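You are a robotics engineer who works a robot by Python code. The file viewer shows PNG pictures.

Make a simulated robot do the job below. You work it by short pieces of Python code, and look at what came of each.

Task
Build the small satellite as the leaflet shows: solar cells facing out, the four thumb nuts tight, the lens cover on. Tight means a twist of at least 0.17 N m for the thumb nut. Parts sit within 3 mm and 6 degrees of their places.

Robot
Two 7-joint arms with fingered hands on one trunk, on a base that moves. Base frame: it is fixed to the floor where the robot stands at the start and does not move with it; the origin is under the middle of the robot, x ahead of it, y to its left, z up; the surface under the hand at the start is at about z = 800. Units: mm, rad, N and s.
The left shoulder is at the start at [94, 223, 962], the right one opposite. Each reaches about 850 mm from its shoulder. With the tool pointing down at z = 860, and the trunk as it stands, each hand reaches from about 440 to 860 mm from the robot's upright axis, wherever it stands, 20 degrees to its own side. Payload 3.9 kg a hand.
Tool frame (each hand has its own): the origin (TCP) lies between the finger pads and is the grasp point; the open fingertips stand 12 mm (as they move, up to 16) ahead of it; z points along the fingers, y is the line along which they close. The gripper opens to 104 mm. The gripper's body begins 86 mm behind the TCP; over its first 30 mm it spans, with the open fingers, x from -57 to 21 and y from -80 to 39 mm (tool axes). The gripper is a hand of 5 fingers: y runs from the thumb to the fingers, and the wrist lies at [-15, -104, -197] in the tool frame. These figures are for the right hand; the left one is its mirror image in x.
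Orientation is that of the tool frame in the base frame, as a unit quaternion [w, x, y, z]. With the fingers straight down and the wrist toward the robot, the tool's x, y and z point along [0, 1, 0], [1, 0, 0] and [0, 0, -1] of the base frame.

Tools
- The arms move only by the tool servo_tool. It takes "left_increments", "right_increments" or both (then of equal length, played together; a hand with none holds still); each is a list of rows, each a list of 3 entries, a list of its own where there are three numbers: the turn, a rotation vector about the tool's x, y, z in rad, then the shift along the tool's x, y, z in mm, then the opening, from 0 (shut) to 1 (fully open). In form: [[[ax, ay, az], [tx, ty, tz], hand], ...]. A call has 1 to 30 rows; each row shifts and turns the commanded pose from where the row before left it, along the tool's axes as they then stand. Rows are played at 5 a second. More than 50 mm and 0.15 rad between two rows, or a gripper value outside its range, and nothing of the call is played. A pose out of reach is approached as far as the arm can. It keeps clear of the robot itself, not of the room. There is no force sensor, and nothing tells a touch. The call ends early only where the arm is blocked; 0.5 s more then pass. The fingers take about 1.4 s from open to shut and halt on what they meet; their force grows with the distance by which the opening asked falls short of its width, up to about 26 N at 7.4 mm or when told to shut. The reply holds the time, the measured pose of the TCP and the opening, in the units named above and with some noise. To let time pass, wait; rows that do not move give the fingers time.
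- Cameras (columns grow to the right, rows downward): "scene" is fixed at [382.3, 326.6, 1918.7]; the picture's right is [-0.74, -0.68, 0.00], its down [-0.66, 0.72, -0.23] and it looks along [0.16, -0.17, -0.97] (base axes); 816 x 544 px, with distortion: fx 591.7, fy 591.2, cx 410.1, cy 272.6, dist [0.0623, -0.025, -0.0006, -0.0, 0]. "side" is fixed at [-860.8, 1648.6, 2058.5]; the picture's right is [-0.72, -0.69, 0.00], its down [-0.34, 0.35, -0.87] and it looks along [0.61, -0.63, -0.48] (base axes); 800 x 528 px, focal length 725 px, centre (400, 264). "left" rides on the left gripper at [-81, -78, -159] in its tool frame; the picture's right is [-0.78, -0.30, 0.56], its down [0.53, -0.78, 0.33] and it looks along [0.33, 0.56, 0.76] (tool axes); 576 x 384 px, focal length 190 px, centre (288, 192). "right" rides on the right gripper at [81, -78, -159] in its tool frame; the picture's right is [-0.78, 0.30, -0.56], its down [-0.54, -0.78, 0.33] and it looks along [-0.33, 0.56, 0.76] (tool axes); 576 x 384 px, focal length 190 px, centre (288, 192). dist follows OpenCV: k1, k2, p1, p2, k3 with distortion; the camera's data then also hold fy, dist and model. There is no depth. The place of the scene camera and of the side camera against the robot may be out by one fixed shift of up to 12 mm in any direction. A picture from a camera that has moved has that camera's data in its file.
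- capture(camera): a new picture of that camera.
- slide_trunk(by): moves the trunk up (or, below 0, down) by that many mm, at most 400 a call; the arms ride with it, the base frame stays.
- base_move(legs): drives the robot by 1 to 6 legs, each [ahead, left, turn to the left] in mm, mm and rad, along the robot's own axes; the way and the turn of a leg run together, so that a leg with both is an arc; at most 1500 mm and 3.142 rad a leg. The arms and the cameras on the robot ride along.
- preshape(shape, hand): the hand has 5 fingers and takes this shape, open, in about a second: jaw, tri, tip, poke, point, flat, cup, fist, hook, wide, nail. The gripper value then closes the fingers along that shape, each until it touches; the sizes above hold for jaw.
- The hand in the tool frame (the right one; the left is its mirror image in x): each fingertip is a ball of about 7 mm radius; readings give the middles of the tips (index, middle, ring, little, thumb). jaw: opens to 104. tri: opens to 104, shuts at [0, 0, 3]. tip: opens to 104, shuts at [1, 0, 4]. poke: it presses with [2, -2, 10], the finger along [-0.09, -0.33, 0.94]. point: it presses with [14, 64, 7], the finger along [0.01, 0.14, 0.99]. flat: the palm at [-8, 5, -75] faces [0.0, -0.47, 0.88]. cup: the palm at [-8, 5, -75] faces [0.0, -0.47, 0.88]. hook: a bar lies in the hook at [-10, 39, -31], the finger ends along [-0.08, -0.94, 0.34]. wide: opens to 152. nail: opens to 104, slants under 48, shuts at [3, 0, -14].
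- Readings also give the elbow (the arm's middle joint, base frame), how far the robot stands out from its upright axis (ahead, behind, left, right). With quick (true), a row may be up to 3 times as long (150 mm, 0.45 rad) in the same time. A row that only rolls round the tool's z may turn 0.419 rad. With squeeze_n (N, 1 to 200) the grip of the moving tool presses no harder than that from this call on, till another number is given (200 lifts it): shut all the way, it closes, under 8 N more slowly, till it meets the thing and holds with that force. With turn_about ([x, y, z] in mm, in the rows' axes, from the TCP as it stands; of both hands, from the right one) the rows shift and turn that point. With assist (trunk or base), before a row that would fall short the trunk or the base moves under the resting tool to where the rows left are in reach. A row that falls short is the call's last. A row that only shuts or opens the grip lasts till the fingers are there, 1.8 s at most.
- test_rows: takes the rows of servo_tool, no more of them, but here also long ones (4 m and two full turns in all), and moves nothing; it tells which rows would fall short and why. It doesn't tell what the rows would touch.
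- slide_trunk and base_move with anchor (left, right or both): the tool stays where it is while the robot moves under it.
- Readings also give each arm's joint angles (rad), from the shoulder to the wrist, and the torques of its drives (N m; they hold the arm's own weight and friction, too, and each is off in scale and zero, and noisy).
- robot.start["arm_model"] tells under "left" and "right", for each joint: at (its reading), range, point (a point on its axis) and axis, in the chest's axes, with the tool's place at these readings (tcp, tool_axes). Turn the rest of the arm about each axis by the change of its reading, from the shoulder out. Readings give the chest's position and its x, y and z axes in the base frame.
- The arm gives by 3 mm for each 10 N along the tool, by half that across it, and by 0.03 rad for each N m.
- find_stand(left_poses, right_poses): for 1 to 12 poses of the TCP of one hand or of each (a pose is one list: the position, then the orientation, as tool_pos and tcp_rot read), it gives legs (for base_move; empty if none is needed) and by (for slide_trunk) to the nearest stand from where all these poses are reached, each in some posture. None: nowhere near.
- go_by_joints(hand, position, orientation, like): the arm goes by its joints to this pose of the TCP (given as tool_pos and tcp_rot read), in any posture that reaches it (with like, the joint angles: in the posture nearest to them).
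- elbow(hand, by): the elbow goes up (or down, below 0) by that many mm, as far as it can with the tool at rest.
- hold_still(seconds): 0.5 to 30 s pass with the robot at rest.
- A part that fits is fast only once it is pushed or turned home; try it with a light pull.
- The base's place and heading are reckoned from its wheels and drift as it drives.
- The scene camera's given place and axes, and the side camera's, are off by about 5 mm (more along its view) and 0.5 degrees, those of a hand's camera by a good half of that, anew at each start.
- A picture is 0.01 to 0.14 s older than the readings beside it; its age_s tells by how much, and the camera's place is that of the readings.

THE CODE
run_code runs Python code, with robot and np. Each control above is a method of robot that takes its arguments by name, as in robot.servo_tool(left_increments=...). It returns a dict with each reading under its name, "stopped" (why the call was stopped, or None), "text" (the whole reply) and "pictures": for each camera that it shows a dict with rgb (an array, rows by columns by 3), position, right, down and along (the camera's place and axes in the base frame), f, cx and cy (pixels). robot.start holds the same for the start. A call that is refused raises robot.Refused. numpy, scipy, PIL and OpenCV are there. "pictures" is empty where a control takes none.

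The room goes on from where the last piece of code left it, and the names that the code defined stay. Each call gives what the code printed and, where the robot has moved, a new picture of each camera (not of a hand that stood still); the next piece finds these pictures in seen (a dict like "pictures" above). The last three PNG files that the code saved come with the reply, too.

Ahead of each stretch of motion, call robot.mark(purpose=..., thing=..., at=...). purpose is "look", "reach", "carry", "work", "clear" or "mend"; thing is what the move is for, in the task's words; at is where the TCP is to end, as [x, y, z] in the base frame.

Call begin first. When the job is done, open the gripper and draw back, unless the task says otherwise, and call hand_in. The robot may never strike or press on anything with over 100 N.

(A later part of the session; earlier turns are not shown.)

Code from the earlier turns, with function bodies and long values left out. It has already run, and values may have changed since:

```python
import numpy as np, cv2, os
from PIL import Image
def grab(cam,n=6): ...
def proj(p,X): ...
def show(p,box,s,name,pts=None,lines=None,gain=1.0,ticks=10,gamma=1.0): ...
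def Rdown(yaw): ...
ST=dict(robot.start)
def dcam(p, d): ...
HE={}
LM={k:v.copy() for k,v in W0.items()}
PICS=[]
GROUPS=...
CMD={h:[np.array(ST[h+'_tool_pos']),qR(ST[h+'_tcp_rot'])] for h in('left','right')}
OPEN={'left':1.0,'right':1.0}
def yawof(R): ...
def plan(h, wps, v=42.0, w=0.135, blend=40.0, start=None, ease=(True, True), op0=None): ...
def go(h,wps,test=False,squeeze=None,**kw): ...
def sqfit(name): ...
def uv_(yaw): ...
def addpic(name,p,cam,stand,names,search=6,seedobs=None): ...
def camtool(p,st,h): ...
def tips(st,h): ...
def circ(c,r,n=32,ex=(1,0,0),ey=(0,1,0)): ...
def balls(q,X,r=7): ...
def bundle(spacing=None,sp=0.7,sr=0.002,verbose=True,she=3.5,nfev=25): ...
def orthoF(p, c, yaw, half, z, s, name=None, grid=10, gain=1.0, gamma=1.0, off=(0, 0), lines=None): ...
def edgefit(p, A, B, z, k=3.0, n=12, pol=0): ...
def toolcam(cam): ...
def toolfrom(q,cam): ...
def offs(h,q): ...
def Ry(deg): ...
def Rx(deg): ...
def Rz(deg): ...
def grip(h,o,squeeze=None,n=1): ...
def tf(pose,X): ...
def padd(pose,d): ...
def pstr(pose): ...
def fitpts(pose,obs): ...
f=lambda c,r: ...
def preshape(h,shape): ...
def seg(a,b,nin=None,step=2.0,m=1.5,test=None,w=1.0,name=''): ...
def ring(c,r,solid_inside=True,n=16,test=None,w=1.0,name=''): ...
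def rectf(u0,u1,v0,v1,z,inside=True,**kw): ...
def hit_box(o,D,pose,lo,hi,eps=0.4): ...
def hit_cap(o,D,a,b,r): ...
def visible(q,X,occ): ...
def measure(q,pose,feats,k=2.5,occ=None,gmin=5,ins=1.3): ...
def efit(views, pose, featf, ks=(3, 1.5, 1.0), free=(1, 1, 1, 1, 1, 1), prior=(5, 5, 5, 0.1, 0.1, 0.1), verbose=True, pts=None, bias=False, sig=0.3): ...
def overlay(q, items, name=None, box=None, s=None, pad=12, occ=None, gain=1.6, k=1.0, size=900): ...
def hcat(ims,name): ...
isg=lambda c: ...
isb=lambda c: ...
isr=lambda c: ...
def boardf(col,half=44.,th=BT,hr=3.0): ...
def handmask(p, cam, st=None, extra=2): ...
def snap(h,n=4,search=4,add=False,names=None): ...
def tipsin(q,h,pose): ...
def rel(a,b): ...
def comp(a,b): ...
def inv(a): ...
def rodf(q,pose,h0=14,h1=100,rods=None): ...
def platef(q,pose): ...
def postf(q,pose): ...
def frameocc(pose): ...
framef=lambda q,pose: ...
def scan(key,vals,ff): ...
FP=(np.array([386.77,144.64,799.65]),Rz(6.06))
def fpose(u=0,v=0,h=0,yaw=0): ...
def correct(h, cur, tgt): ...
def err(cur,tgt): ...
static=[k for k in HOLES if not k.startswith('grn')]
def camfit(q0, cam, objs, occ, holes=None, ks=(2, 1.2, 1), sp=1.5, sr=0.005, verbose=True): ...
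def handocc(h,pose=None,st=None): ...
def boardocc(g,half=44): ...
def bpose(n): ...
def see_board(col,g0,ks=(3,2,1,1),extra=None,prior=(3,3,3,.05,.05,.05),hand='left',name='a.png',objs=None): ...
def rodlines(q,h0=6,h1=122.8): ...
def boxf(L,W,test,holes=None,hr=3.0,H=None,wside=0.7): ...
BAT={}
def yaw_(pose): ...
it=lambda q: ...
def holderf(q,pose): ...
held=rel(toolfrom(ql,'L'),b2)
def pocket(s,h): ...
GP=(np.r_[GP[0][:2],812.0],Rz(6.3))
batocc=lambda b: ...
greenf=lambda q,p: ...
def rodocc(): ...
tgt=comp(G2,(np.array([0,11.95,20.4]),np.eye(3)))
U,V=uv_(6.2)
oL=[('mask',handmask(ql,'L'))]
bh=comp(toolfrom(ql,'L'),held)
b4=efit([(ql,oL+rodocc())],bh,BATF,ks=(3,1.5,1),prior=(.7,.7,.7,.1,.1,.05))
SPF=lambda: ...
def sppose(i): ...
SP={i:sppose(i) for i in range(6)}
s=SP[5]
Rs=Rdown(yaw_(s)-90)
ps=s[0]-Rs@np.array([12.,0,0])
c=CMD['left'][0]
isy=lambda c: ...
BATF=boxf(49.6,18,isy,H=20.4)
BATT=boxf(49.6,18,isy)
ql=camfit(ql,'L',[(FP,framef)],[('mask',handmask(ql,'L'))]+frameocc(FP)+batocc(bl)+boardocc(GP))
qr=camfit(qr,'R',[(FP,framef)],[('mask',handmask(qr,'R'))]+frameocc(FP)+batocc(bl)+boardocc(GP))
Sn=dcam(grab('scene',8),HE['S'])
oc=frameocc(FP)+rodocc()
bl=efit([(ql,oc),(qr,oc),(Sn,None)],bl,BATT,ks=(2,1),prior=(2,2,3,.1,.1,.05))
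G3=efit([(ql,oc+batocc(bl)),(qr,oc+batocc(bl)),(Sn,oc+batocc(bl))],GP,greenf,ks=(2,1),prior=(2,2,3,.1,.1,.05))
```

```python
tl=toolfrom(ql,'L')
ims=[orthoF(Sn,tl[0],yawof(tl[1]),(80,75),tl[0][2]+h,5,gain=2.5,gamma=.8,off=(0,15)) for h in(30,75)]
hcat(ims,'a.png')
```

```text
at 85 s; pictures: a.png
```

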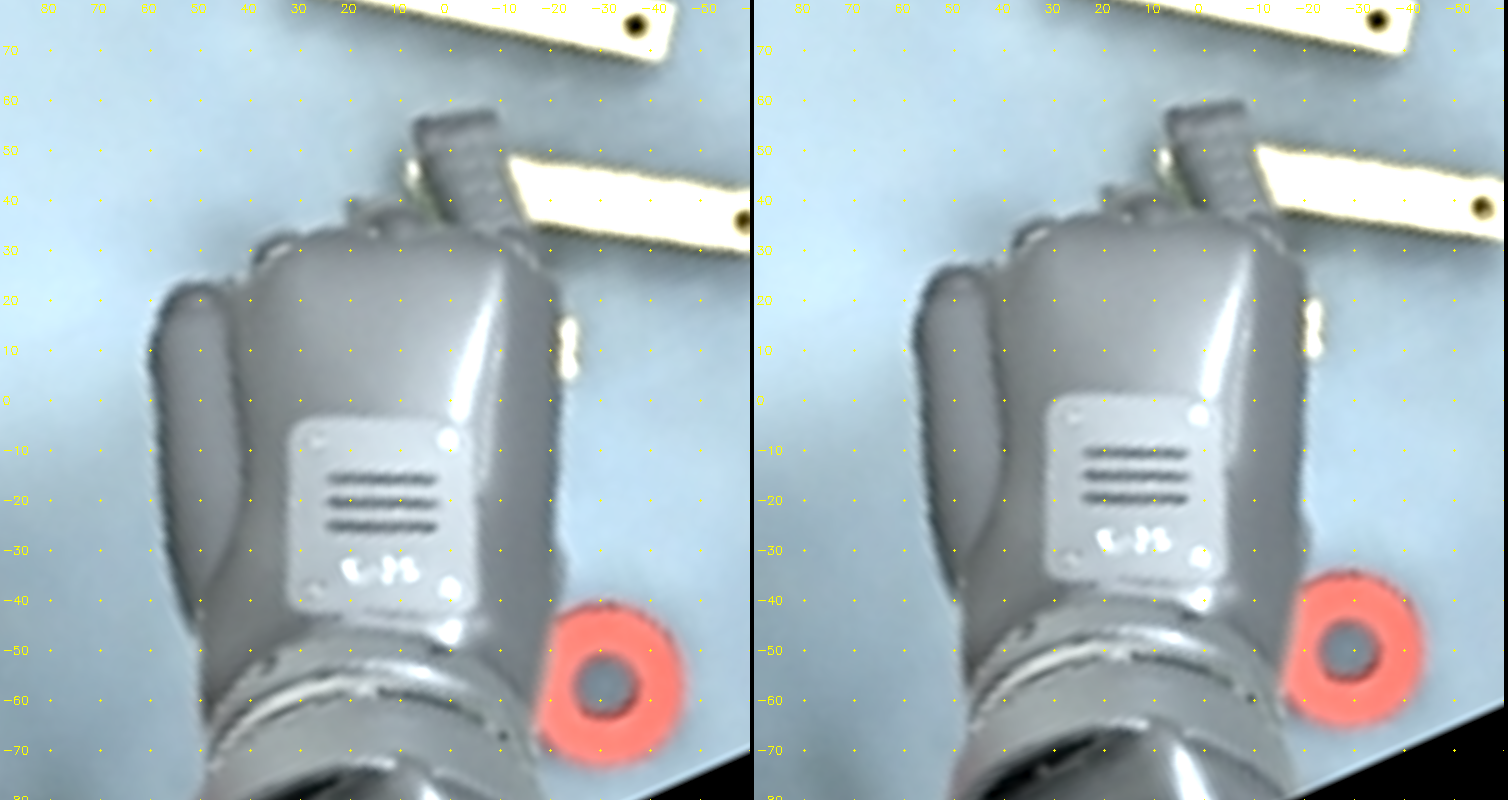

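```python
bundle(68,verbose=False); print({c:HE[c].round(4) for c in HE},[round(float(np.mean([LM[k][2] for k in g])),2) for g in GROUPS])
Q={pc['name']:pc['q'] for pc in PICS}
vs=[(Q[n],frameocc) for n in('R0','R1','R2','R9','L0','L1','L2','L3','L4','L7','L9','S0','S2')]
FPn=efit(vs,FP,framef,ks=(1.5,1),free=(1,1,1,0,0,1))
dFP=FPn[0]-FP[0]; FP=FPn; GP=(G3[0]*[1,1,0]+[dFP[0],dFP[1],FP[0][2]+12.7],Rz(6.25)); ZT=FP[0][2]
vb=[(Q[n],frameocc(FP)) for n in('R2','R9','L0','L1','S2')]
b=efit(vb,BAT['b1'],BATF,ks=(2,1),free=(1,1,1,0,0,1)); BAT['b1']=b
Rb=Rdown(yaw_(b)+90); pb=b[0]+Rb@np.array([-2.6,0.6,0])+[0,0,3.5-14.6]
robot.mark(purpose='reach',thing='battery',at=pb.tolist())
preshape('right','nail')
wps=[(np.r_[pb[:2]+[0,-25],915],Rb,0.30,42),(pb+[0,0,28],None,0.27,20)]
go('right',wps,blend=45)
qr=snap('right',add=True); d,e=offs('right',qr); oR=[('mask',handmask(qr,'R'))]
b_=efit([(qr,oR)],b,BATF,ks=(3,2,1),free=(1,1,0,0,0,1)); print(ST['right_fingertips']); print(tipsin(qr,'right',b_))
overlay(qr,[(b_,BATF(qr,b_))],'a.png',box=(190,130,360,300),occ=oR)
```

```text
{'S': array([-2.8026,  1.7588,  5.5309,  0.0033, -0.0005,  0.0005]), 'R': array([-0.8942,  1.6793, -0.1931,  0.0008, -0.0035,  0.0011]), 'L': array([ 2.3394,  0.3756, -3.5538,  0.0002, -0.0051,  0.0058])} [811.35, 808.53, 826.43, 813.54, 922.65, 809.31, 900.15, 799.75]
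p [386.46 144.9  799.81] yaw 6.01 pitch 0.00 roll 0.00 n,med [(420, 0.1), (431, 0.1), (431, 0.1), (428, 0.11), (451, 0.12), (443, 0.11), (223, 0.12), (314, 0.18), (270, 0.19), (324, 0.18), (310, 0.18), (456, 0.1), (456, 0.1)] sd [0.01 0.01 0.03] [0.   0.   0.01] 
p [386.81  53.95 819.99] yaw -0.39 pitch 0.00 roll 0.00 n,med [(121, 0.12), (121, 0.12), (132, 0.08), (130, 0.09), (138, 0.09)] sd [0.06 0.04 0.15] [0.   0.   0.12] 
nail 103.4 [[0.1, 58.5, 2.9], [-8.8, -3.7, -42.4], [-25.3, -7.5, -51.1], [-36.6, -9.3, -56.0], [-0.4, -59.0, 1.7]]
t 89.8 right pos [389.7  53.9 836.8] yaw 89.4 err [ 0.3 -0.6 -0.1] rot [-4.  0. -3.] grip 28.3 q [ 0.97  0.86 -1.3   1.99  1.45 -0.97 -0.58]
snap right 14 0.12 [1.3 1.1 0.3] [ 0.4  0.1 -0.1]
right seen [389.7  54.1 838. ] yaw 89.44 minus cmd [ 0.3 -0.5  1.1] [-2.9  1.6 -2.9]
p [386.91  54.09 819.99] yaw -0.55 pitch 0.00 roll 0.00 n,med [(102, 0.15)] sd [0.13 0.07 0.  ] [0.   0.   0.29] 
[[3.4, 21.5, -13.7], [-8.9, -4.3, -46.8], [-25.2, -7.0, -54.6], [-36.2, -7.6, -61.9], [3.1, -21.4, -14.6]]
[[ -0.6  21.6  31.7]
 [ 11.8  -4.2  64.8]
 [ 28.1  -6.8  72.6]
 [ 39.1  -7.4  79.9]
 [ -0.3 -21.3  32.7]]
at 90 s; pictures: scene, right, side, a.png
```

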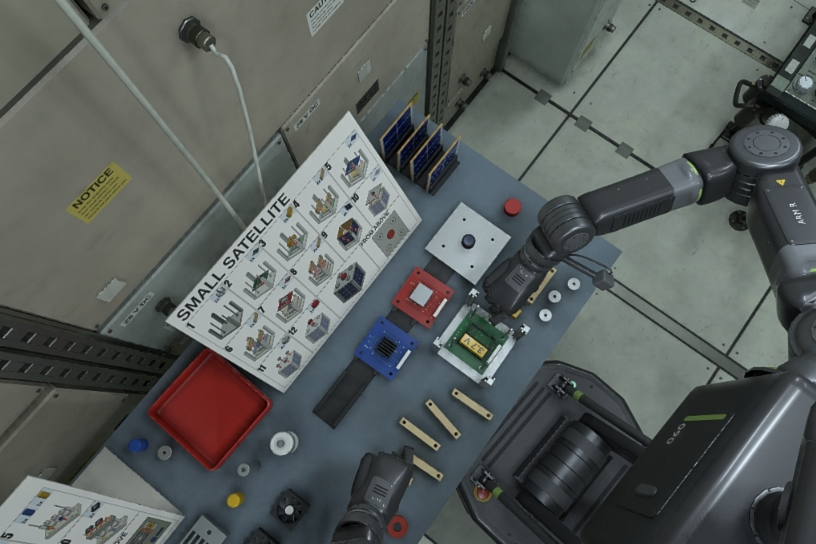

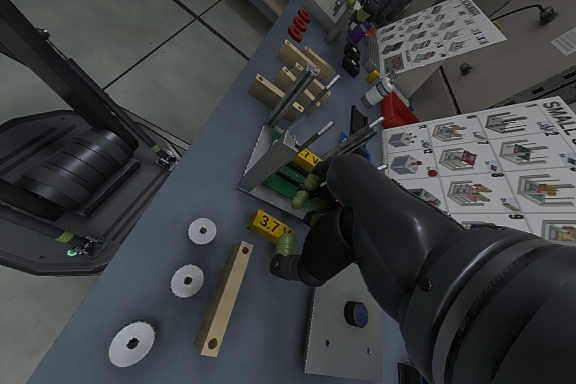

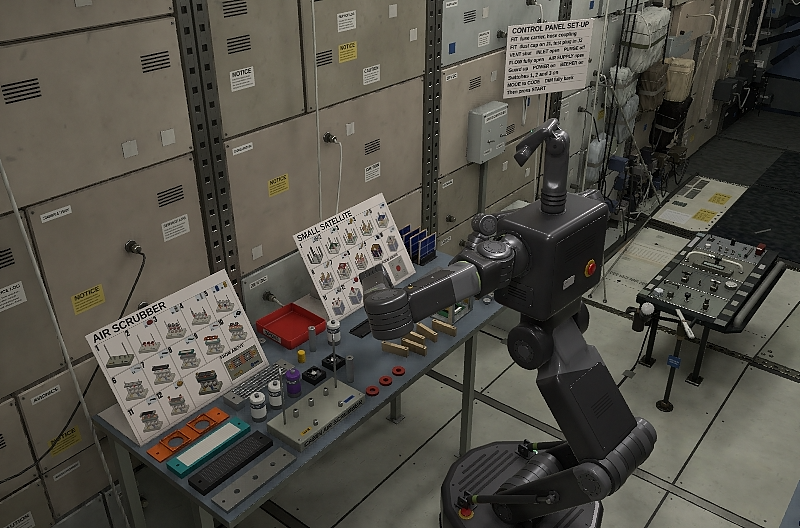

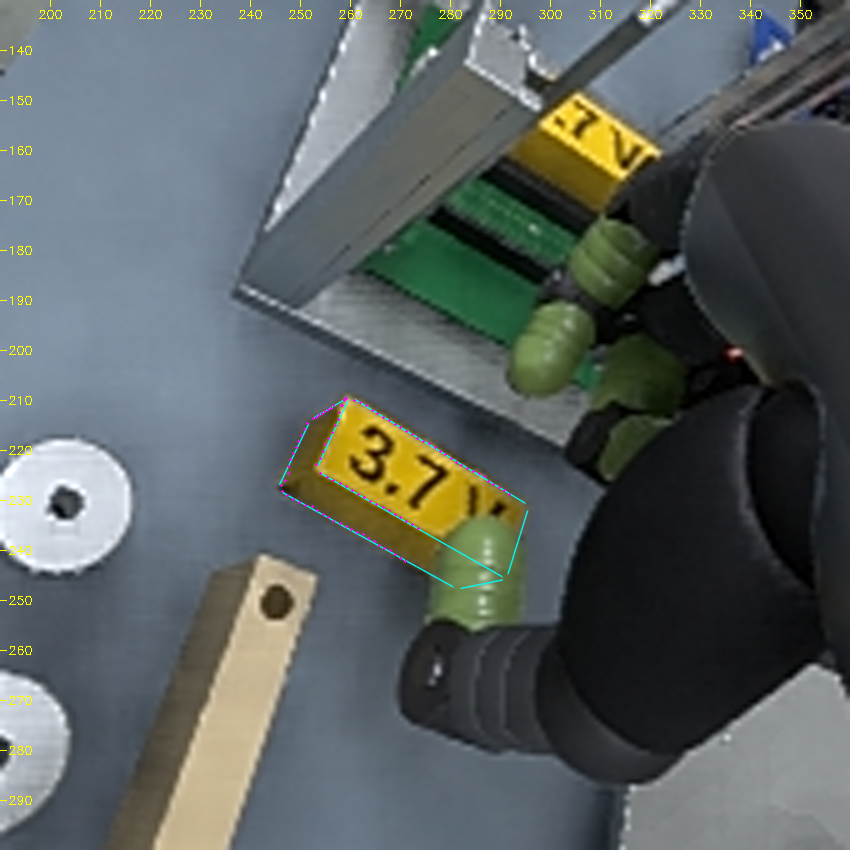

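```python
go('right',[(CMD['right'][0]+[0.3,0,-27.8],None,None,9)])
grip('right',0.06,14)
qr=snap('right'); offs('right',qr); oR=[('mask',handmask(qr,'R'))]
b1=efit([(qr,oR)],b_,BATF,ks=(3,2,1),prior=(3,3,.3,.03,.03,.1)); print(tipsin(qr,'right',b1)); held=rel(toolfrom(qr,'R'),b1)
if ST['right_grip_width']>11:
    robot.mark(purpose='carry',thing='battery',at=[390,133,826])
    go('right',[(CMD['right'][0]+[0,-3,35],None,None,12)])
    qr=snap('right'); offs('right',qr); oR=[('mask',handmask(qr,'R'))]; print(ST['right_fingertips'])
    b2=efit([(qr,oR)],comp(toolfrom(qr,'R'),held),BATF,ks=(4,3,2,1),prior=(1,1,1,.15,.15,.1)); print(tipsin(qr,'right',b2))
    overlay(qr,[(b2,BATF(qr,b2))],'a.png',box=(230,170,340,280),occ=oR,gain=2)
```

```text
t 91.2 right pos [388.2  55.5 809.4] yaw 89.4 err [-1.5  1.   0.3] rot [-4.  0. -3.] grip 28.3 q [ 0.92  0.84 -1.32  1.94  1.42 -0.93 -0.63]
t 92.3 right pos [389.1  54.6 809.2] yaw 89.4 err [-0.6  0.1  0.1] rot [-4.  0. -3.] grip 15.5 q [ 0.92  0.84 -1.32  1.94  1.42 -0.93 -0.63]
[[3.0, 14.9, -13.7], [-8.7, -3.6, -53.4], [-24.8, -6.9, -60.7], [-36.5, -7.2, -67.4], [2.5, -13.8, -16.8]]
snap right 15 0.14 [0.6 0.2 0.2] [ 0.6 -0.9  2.3]
right seen [390.3  54.8 809.9] yaw 89.50 minus cmd [0.6 0.3 0.8] [-2.9  0.8 -2. ]
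p [386.64  56.89 819.97] yaw -0.63 pitch -0.76 roll -0.48 n,med [(70, 0.08)] sd [0.15 0.21 0.29] [0.51 0.52 0.48] 
[[  0.7  12.9   3.7]
 [ 13.   -5.8  43.1]
 [ 29.2  -9.1  50.2]
 [ 41.   -9.4  56.7]
 [  1.3 -15.8   6.6]]
t 93.7 right pos [388.4  51.2 844. ] yaw 89.4 err [-1.3 -0.3 -0.1] rot [-4.  0. -3.] grip 14.2 q [ 0.97  0.87 -1.29  2.    1.46 -0.98 -0.58]
snap right 17 0.14 [0.6 1.5 0.7] [1.3 0.8 0.6]
right seen [389.6  51.2 844.6] yaw 89.49 minus cmd [-0.1 -0.3  0.5] [-2.4 -0.1 -2.2]
[[3.0, 14.9, -13.7], [-9.2, -3.4, -57.8], [-24.6, -4.2, -65.6], [-36.6, -5.1, -71.0], [3.7, -14.2, -15.4]]
p [385.46  52.96 853.59] yaw -1.25 pitch -1.25 roll 1.01 n,med [(75, 0.11)] sd [0.24 0.4  0.67] [0.59 0.54 0.42] 
[[  1.1  13.3   4.4]
 [ 14.5  -3.9  48.6]
 [ 30.   -4.4  56.1]
 [ 42.2  -5.   61.2]
 [  0.8 -15.7   6.7]]
at 94 s; pictures: scene, right, side, a.png
```

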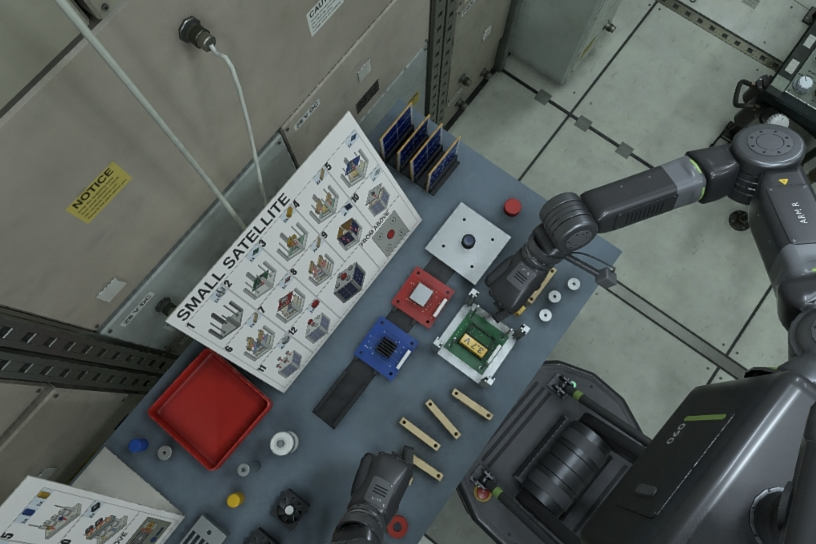

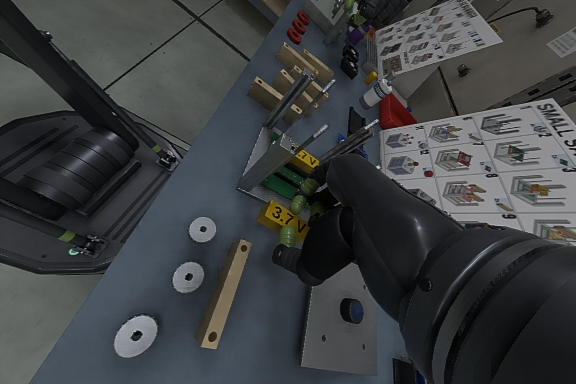

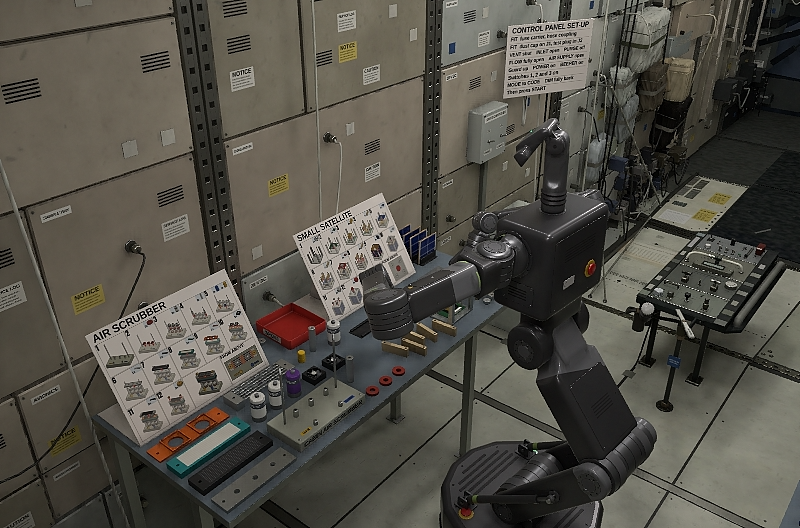

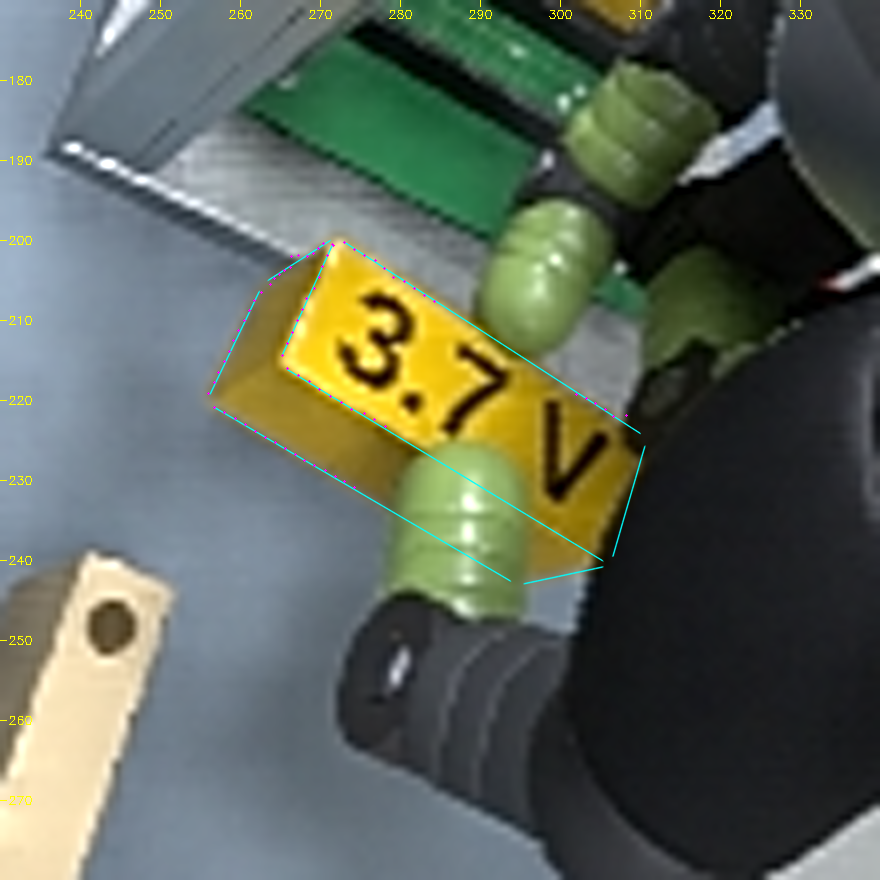

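```python
import inspect
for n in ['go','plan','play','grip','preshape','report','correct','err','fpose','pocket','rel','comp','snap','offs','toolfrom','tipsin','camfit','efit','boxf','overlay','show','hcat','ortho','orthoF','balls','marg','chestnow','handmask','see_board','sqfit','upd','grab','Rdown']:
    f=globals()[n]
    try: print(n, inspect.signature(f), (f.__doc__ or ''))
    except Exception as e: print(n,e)
print(CMD, OPEN)
print(static)
print(pstr(b2))
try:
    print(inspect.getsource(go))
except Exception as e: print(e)
```

```text
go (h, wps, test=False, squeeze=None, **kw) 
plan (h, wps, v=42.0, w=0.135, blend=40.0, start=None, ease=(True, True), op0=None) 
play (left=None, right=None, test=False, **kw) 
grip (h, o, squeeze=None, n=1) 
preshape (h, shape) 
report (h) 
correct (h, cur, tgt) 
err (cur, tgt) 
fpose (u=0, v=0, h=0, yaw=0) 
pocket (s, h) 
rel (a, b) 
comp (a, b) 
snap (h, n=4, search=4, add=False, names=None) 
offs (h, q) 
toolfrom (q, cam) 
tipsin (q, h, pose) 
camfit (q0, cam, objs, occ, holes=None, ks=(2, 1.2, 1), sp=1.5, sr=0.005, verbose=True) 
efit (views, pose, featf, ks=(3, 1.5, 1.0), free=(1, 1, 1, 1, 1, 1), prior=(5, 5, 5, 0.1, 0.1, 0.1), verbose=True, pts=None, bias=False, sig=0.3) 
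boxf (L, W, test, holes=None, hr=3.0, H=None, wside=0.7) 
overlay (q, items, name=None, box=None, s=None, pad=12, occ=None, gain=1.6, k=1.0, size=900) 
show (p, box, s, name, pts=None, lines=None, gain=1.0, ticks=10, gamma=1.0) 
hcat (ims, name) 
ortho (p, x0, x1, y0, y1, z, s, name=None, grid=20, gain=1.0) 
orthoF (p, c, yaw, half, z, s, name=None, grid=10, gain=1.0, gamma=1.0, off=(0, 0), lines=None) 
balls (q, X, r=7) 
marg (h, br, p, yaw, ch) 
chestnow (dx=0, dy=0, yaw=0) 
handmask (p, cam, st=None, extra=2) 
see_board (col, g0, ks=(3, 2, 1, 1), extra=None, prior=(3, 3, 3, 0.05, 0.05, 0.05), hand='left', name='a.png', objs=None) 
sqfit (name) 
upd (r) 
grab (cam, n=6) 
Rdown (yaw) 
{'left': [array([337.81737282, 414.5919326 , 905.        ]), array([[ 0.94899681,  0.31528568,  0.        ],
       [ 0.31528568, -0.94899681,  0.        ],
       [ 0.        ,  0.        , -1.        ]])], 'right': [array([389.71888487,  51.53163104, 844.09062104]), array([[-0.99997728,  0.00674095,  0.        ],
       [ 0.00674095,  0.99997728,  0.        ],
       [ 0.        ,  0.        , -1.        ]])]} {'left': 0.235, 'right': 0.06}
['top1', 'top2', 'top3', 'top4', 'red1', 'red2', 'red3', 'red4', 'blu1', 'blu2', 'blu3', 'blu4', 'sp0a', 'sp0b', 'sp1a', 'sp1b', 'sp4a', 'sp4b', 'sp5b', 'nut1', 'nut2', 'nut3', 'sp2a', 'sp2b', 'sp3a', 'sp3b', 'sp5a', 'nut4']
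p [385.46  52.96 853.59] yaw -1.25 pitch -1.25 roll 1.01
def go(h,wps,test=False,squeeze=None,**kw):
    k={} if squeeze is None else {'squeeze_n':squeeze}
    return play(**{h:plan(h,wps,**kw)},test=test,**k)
at 94 s; pictures: none, as the robot has not moved
```

```python
ps=grab('scene',4); qs=dcam(ps,HE['S'])
c=proj(qs,np.array([450,150,820.]))[0]; print(c)
a=show(qs,np.array([c[0]-190,c[1]-170,c[0]+190,c[1]+170]).astype(int),3,'a.png')
qr=snap('right'); offs('right',qr)
Image.fromarray(cv2.resize(qr['rgb'],None,fx=2,fy=2,interpolation=cv2.INTER_CUBIC)).save('b.png')
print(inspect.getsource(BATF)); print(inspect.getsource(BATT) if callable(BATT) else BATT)
print(ST['right_fingertips'],ST['right_grip_width'], ST.keys())
```

```text
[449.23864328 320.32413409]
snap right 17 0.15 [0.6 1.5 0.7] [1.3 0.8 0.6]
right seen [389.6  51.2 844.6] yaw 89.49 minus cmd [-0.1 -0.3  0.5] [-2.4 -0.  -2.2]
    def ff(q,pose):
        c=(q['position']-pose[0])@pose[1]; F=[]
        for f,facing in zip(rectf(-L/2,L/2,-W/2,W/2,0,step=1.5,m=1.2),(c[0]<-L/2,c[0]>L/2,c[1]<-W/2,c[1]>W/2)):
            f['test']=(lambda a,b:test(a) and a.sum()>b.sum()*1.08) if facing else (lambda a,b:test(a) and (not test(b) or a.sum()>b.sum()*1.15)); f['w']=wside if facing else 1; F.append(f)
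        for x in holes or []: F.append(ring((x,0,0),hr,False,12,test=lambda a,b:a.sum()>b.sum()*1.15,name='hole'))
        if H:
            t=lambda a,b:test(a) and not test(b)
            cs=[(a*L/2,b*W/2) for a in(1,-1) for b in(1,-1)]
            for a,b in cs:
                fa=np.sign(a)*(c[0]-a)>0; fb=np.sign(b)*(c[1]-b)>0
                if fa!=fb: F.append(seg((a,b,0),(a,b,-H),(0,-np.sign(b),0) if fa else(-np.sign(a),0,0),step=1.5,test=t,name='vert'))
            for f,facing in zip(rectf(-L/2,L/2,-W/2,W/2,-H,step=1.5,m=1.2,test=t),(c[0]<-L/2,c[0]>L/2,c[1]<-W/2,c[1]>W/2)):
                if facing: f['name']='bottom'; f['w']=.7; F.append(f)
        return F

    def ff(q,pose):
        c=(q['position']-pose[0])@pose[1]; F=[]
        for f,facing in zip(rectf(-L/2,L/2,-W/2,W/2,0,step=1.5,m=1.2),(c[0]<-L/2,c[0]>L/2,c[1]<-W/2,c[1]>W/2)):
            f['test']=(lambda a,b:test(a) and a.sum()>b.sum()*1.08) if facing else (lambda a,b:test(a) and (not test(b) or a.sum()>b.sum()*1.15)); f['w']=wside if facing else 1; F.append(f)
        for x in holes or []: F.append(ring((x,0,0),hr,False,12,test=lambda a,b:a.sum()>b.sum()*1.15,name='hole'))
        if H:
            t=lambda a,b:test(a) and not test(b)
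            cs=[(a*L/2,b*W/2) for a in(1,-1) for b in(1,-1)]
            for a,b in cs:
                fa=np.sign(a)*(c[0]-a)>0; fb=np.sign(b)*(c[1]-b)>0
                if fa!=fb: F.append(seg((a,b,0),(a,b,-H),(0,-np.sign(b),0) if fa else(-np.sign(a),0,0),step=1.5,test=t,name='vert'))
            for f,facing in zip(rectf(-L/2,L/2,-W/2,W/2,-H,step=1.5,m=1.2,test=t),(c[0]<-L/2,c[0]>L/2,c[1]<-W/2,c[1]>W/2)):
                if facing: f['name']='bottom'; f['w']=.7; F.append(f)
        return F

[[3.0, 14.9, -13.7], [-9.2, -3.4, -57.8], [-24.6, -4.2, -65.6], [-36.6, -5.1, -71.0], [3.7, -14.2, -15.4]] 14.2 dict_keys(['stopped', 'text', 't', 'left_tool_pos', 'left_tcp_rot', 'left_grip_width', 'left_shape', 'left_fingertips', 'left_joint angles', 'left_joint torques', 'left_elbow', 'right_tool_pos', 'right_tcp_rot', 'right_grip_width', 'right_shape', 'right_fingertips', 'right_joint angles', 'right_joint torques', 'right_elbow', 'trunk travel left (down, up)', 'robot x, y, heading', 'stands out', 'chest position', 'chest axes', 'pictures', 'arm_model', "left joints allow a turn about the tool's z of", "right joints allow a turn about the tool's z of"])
at 94 s; pictures: a.png, b.png
```

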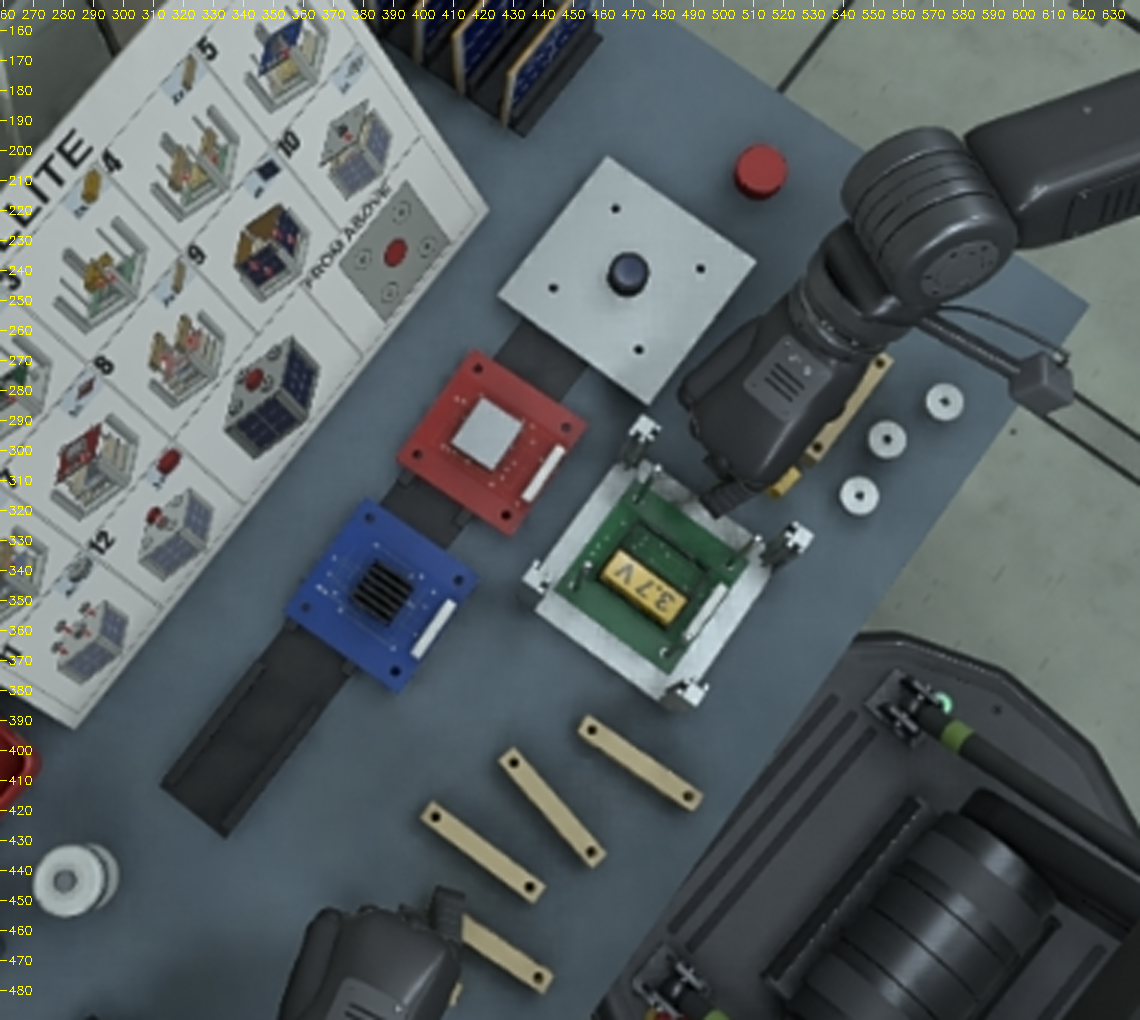

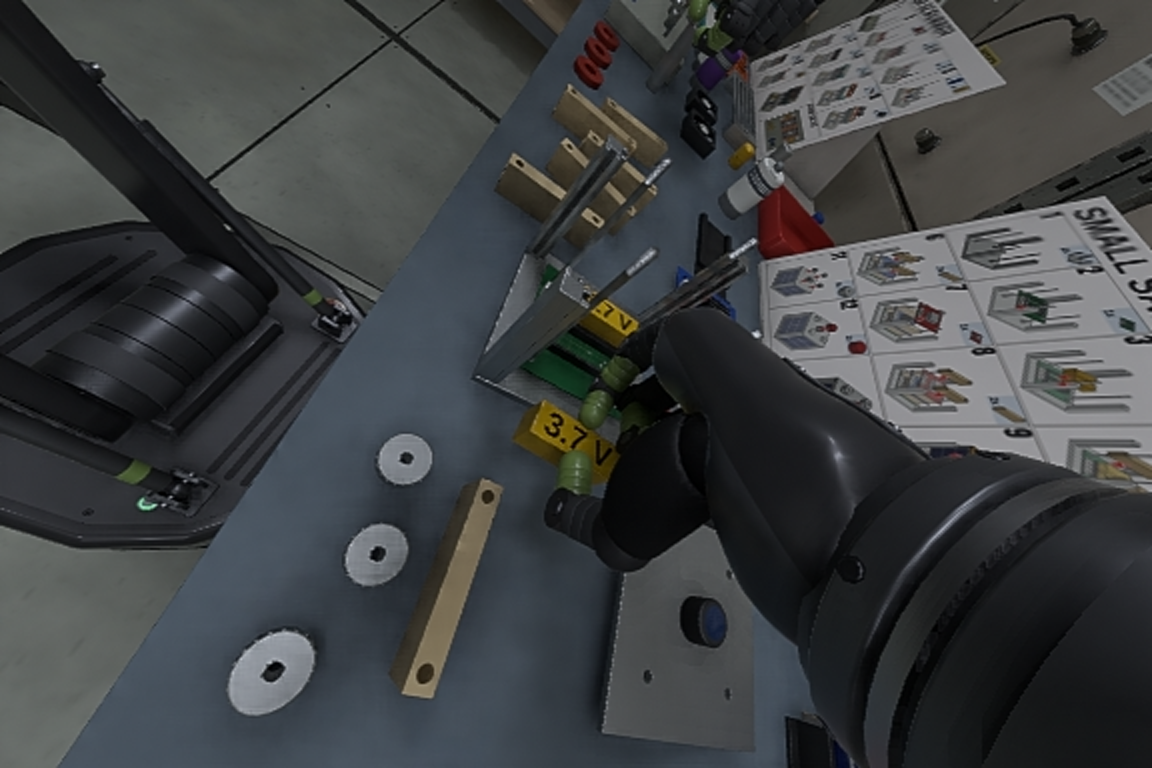

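```python
b2=efit([(qr,[('mask',handmask(qr,'R'))])],b2,BATF,ks=(1.5,1.0))
print(tipsin(qr,'right',b2))
tgt=pocket(-1,18); print(pstr(tgt))
p,R=correct('right',b2,(tgt[0],Rz(yaw_(tgt)-yaw_(b2))@b2[1])); print(p,yawof(R), rel(FP,(p,R))[0])
held=rel(toolfrom(qr,'R'),b2)
p0=CMD['right'][0]
wps=[((p0[0],p0[1]-2,950),None,None),((p[0],p[1],950),R,None),((p[0],p[1],900),R,None,30),(p,R,None,16)]
tr=plan('right',wps,blend=[28,18,0])
for t in tr: print(rel(FP,(t[0],t[1]))[0].round(1),end=' ')
go('right',wps,test=True,blend=[28,18,0])
```

```text
p [385.8   53.55 852.59] yaw -1.04 pitch -1.13 roll 0.78 n,med [(74, 0.09)] sd [0.37 0.63 1.07] [0.61 0.55 0.45] 
[[  0.8  12.7   5.5]
 [ 14.   -4.7  49.6]
 [ 29.6  -5.3  57.1]
 [ 41.7  -6.   62.3]
 [  0.4 -16.3   7.7]]
p [387.91 133.38 850.91] yaw 6.25 pitch 0.00 roll 0.00
[392.0595056  131.87419191 842.41555905] 96.90030451487583 [  4.20506404 -13.54447595  42.60070313]
[ -6.6 -93.5  58. ] [ -6.6 -94.2  95.7] [ -6.4 -92.4 136.5] [ -1.6 -57.1 150.2] [  3.6 -17.7 145.4] [  4.2 -13.5 117. ] [  4.2 -13.5  93.5] [  4.2 -13.5  77.8] [  4.2 -13.5  62.2] [  4.2 -13.5  47.8] [  4.2 -13.5  42.6] 11 rows; every row is in reach
right fingertips at the last pose, as now bent (base frame): [[387.0, 146.0, 856.0], [401.0, 130.0, 900.0], [417.0, 131.0, 908.0], [430.0, 131.0, 913.0], [391.0, 118.0, 857.0]]
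at 94 s; pictures: scene, side
```

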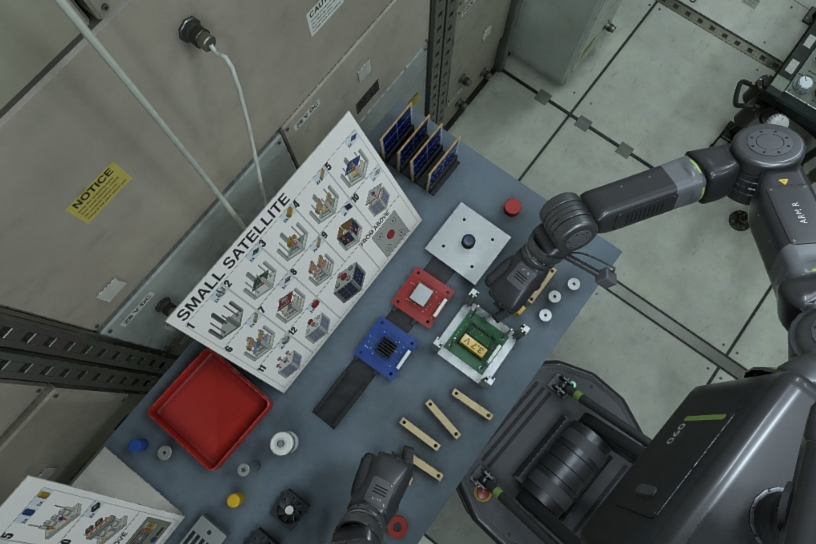

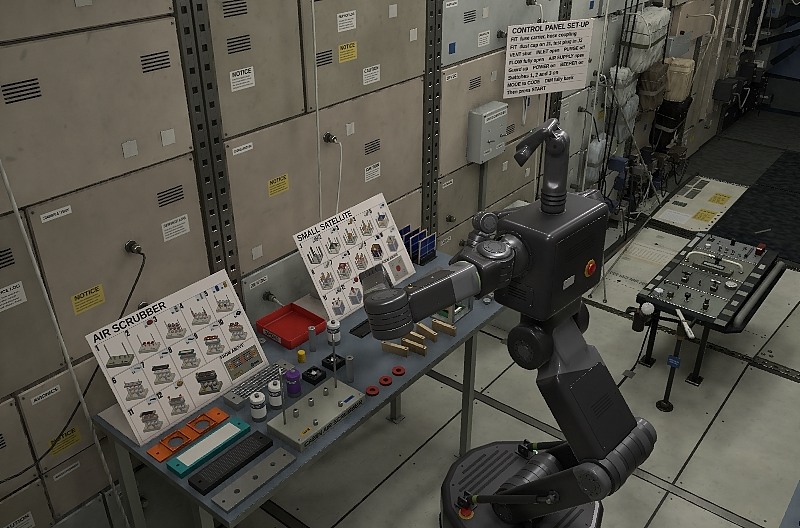

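```python
b2=(np.array([385.6,53.2,853.1]),b2[1]); held=rel(toolfrom(qr,'R'),b2)
p,R=correct('right',b2,(tgt[0],Rz(yaw_(tgt)-yaw_(b2))@b2[1]))
wps=[((p0[0],p0[1]-2,950),None,None),((p[0],p[1],950),R,None),((p[0],p[1],900),R,None,30),(p,R,None,16)]
robot.mark(purpose='carry',thing='battery',at=[float(x) for x in p-[0,0,10]])
r=go('right',wps,blend=[28,18,0])
print(ST['right_joint torques'])
qr=snap('right'); offs('right',qr)
hm=[('mask',handmask(qr,'R'))]
qr2=camfit(qr,'R',[(FP,framef)],hm+frameocc(FP)); offs('right',qr2)
b2=comp(toolfrom(qr2,'R'),held)
b2f=efit([(qr2,hm+rodocc())],b2,BATF,ks=(1.5,1.0),prior=(1.5,1.5,1,.05,.05,.05))
err(b2,pocket(-1,0)); err(b2f,pocket(-1,0))
overlay(qr2,[(b2f,BATF(qr2,b2f)),(GP,greenf(qr2,GP) if callable(greenf) else [])],'a.png',occ=hm)
```

```text
t 97.2 right pos [392.5 132.7 842. ] yaw 97.0 err [0.3 0.5 0.1] rot [ 0. -0.  2.] grip 14.2 q [ 1.03  0.61 -1.34  1.89  1.42 -1.04 -0.56]
[10.84, 1.29, 8.86, 3.85, 0.39, 0.54, -0.02]
snap right 14 0.1 [1.1 1.2 0.2] [-0.4 -1.3  0.6]
right seen [393.5 132.5 842.8] yaw 96.98 minus cmd [1.3 0.2 0.9] [-0.5 -1.2  1.4]
camfit R edges 215 0.18 holes 14 moved [ 0.52 -0.4  -0.18]
right seen [393.7 132.3 842.6] yaw 97.00 minus cmd [1.5 0.  0.7] [0.5 0.4 1.8]
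p [389.33 133.62 851.08] yaw 6.14 pitch -1.01 roll 1.52 n,med [(21, 0.12)] sd [0.39 0.54 0.9 ] [1.67 2.34 1.43] 
  error u,v,h [ 1.65  0.08 18.15] rot deg [ 0.95 -1.1   0.24]
  error u,v,h [ 1.44  0.08 18.17] rot deg [ 1.52 -1.01 -0.1 ]
at 97 s; pictures: scene, right, side, a.png
```

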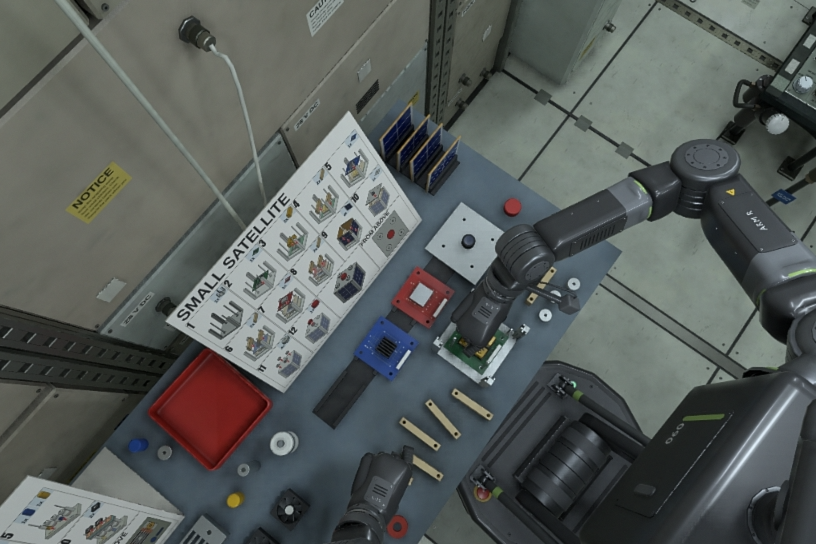

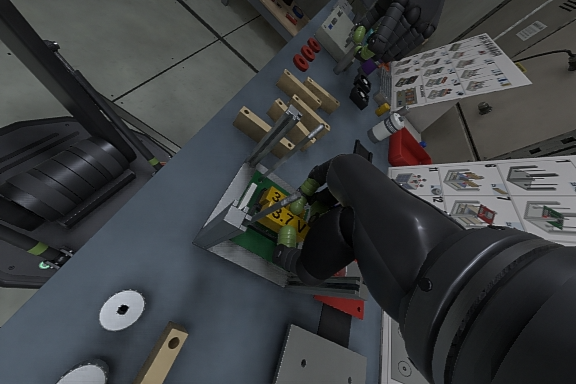

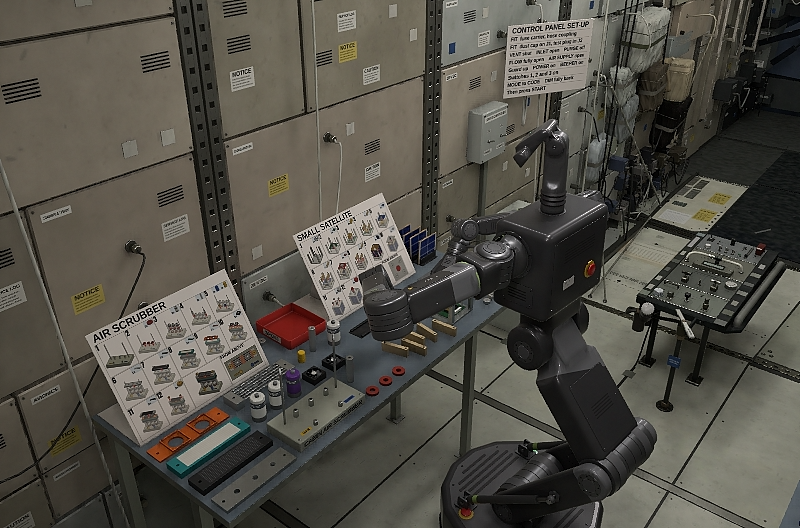

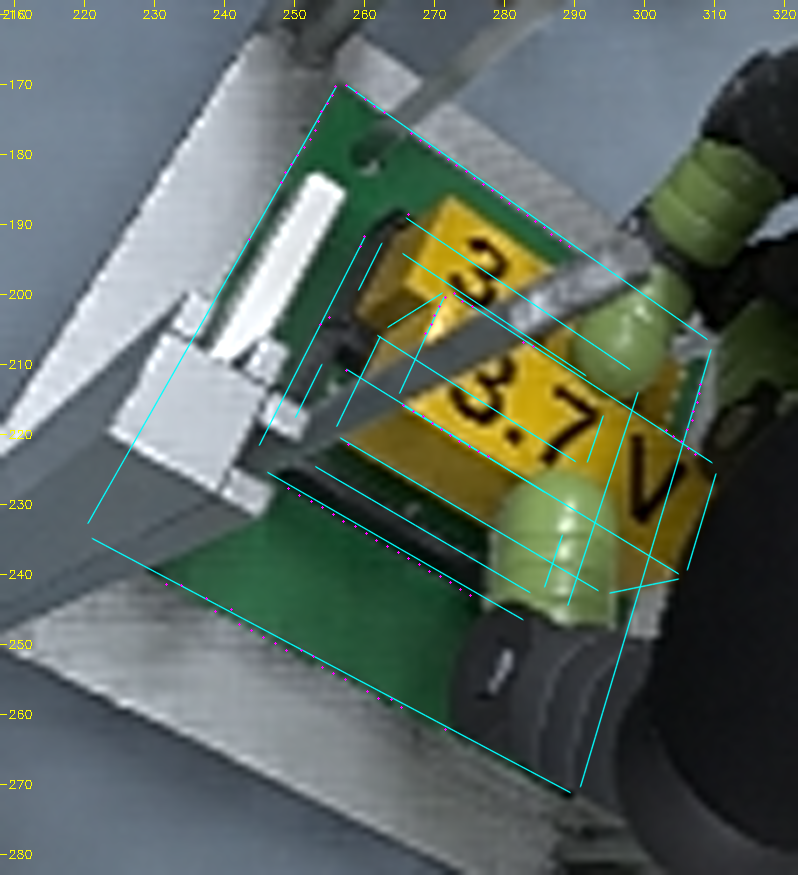

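```python
cur=(0.5*(b2[0]+b2f[0]),b2[1]); tgt=pocket(-1,9.5)
p,R=correct('right',cur,(tgt[0],cur[1]))
robot.mark(purpose='carry',thing='battery',at=[float(x) for x in p-[0,0,5]])
r=go('right',[(p,R,None,8),(p-[0,0,5.5],R,None,4)],blend=2)
print(ST['right_joint torques'],ST['right_fingertips'])
def lookR(n=4):
    q=snap('right',n); hm=[('mask',handmask(q,'R'))]; q2=camfit(q,'R',[(FP,framef)],hm+frameocc(FP)); q2['st']=q['st']; offs('right',q2); return q2,hm
def lookL(n=4):
    q=snap('left',n); hm=[('mask',handmask(q,'L'))]; q2=camfit(q,'L',[(FP,framef)],hm+frameocc(FP)); q2['st']=q['st']; offs('left',q2); return q2,hm
qr2,hm=lookR()
b2=comp(toolfrom(qr2,'R'),held)
b2f=efit([(qr2,hm+rodocc())],b2,BATF,ks=(1.5,1.0),prior=(1.5,1.5,1,.05,.05,.05))
err(b2,pocket(-1,0)); err(b2f,pocket(-1,0))
b1=pocket(1,3)
overlay(qr2,[(b2f,BATF(qr2,b2f)),(b1,BATF(qr2,b1))],'a.png',occ=hm,pad=25)
```

```text
t 98.3 right pos [390.4 131.  831.2] yaw 97.0 err [-0.3 -1.   3.5] rot [ 2. -2.  2.] grip 14.3 q [ 1.02  0.62 -1.36  1.87  1.42 -1.01 -0.58]
[9.81, 1.75, 7.32, 2.51, 0.06, 0.3, -0.04] [[3.0, 14.9, -13.7], [-9.2, -3.4, -57.8], [-24.6, -4.2, -65.6], [-36.6, -5.1, -71.0], [3.7, -14.2, -15.4]]
snap right 13 0.1 [ 0.6  0.7 -0.8] [ 0.7  0.3 -1.1]
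camfit R edges 195 0.2 holes 13 moved [ 0.5  -0.38 -0.22]
right seen [392.1 131.2 830.2] yaw 97.03 minus cmd [ 1.5 -0.8  2.4] [ 1.3 -0.4  2.3]
p [387.9  132.34 838.78] yaw 6.02 pitch -1.87 roll 0.72 n,med [(35, 0.09)] sd [0.27 0.49 0.79] [0.76 0.74 0.63] 
  error u,v,h [-0.07 -0.79  5.75] rot deg [ 0.99 -1.15  0.27]
  error u,v,h [-0.12 -1.03  5.86] rot deg [ 0.72 -1.87 -0.22]
at 99 s; pictures: scene, right, side, a.png
```

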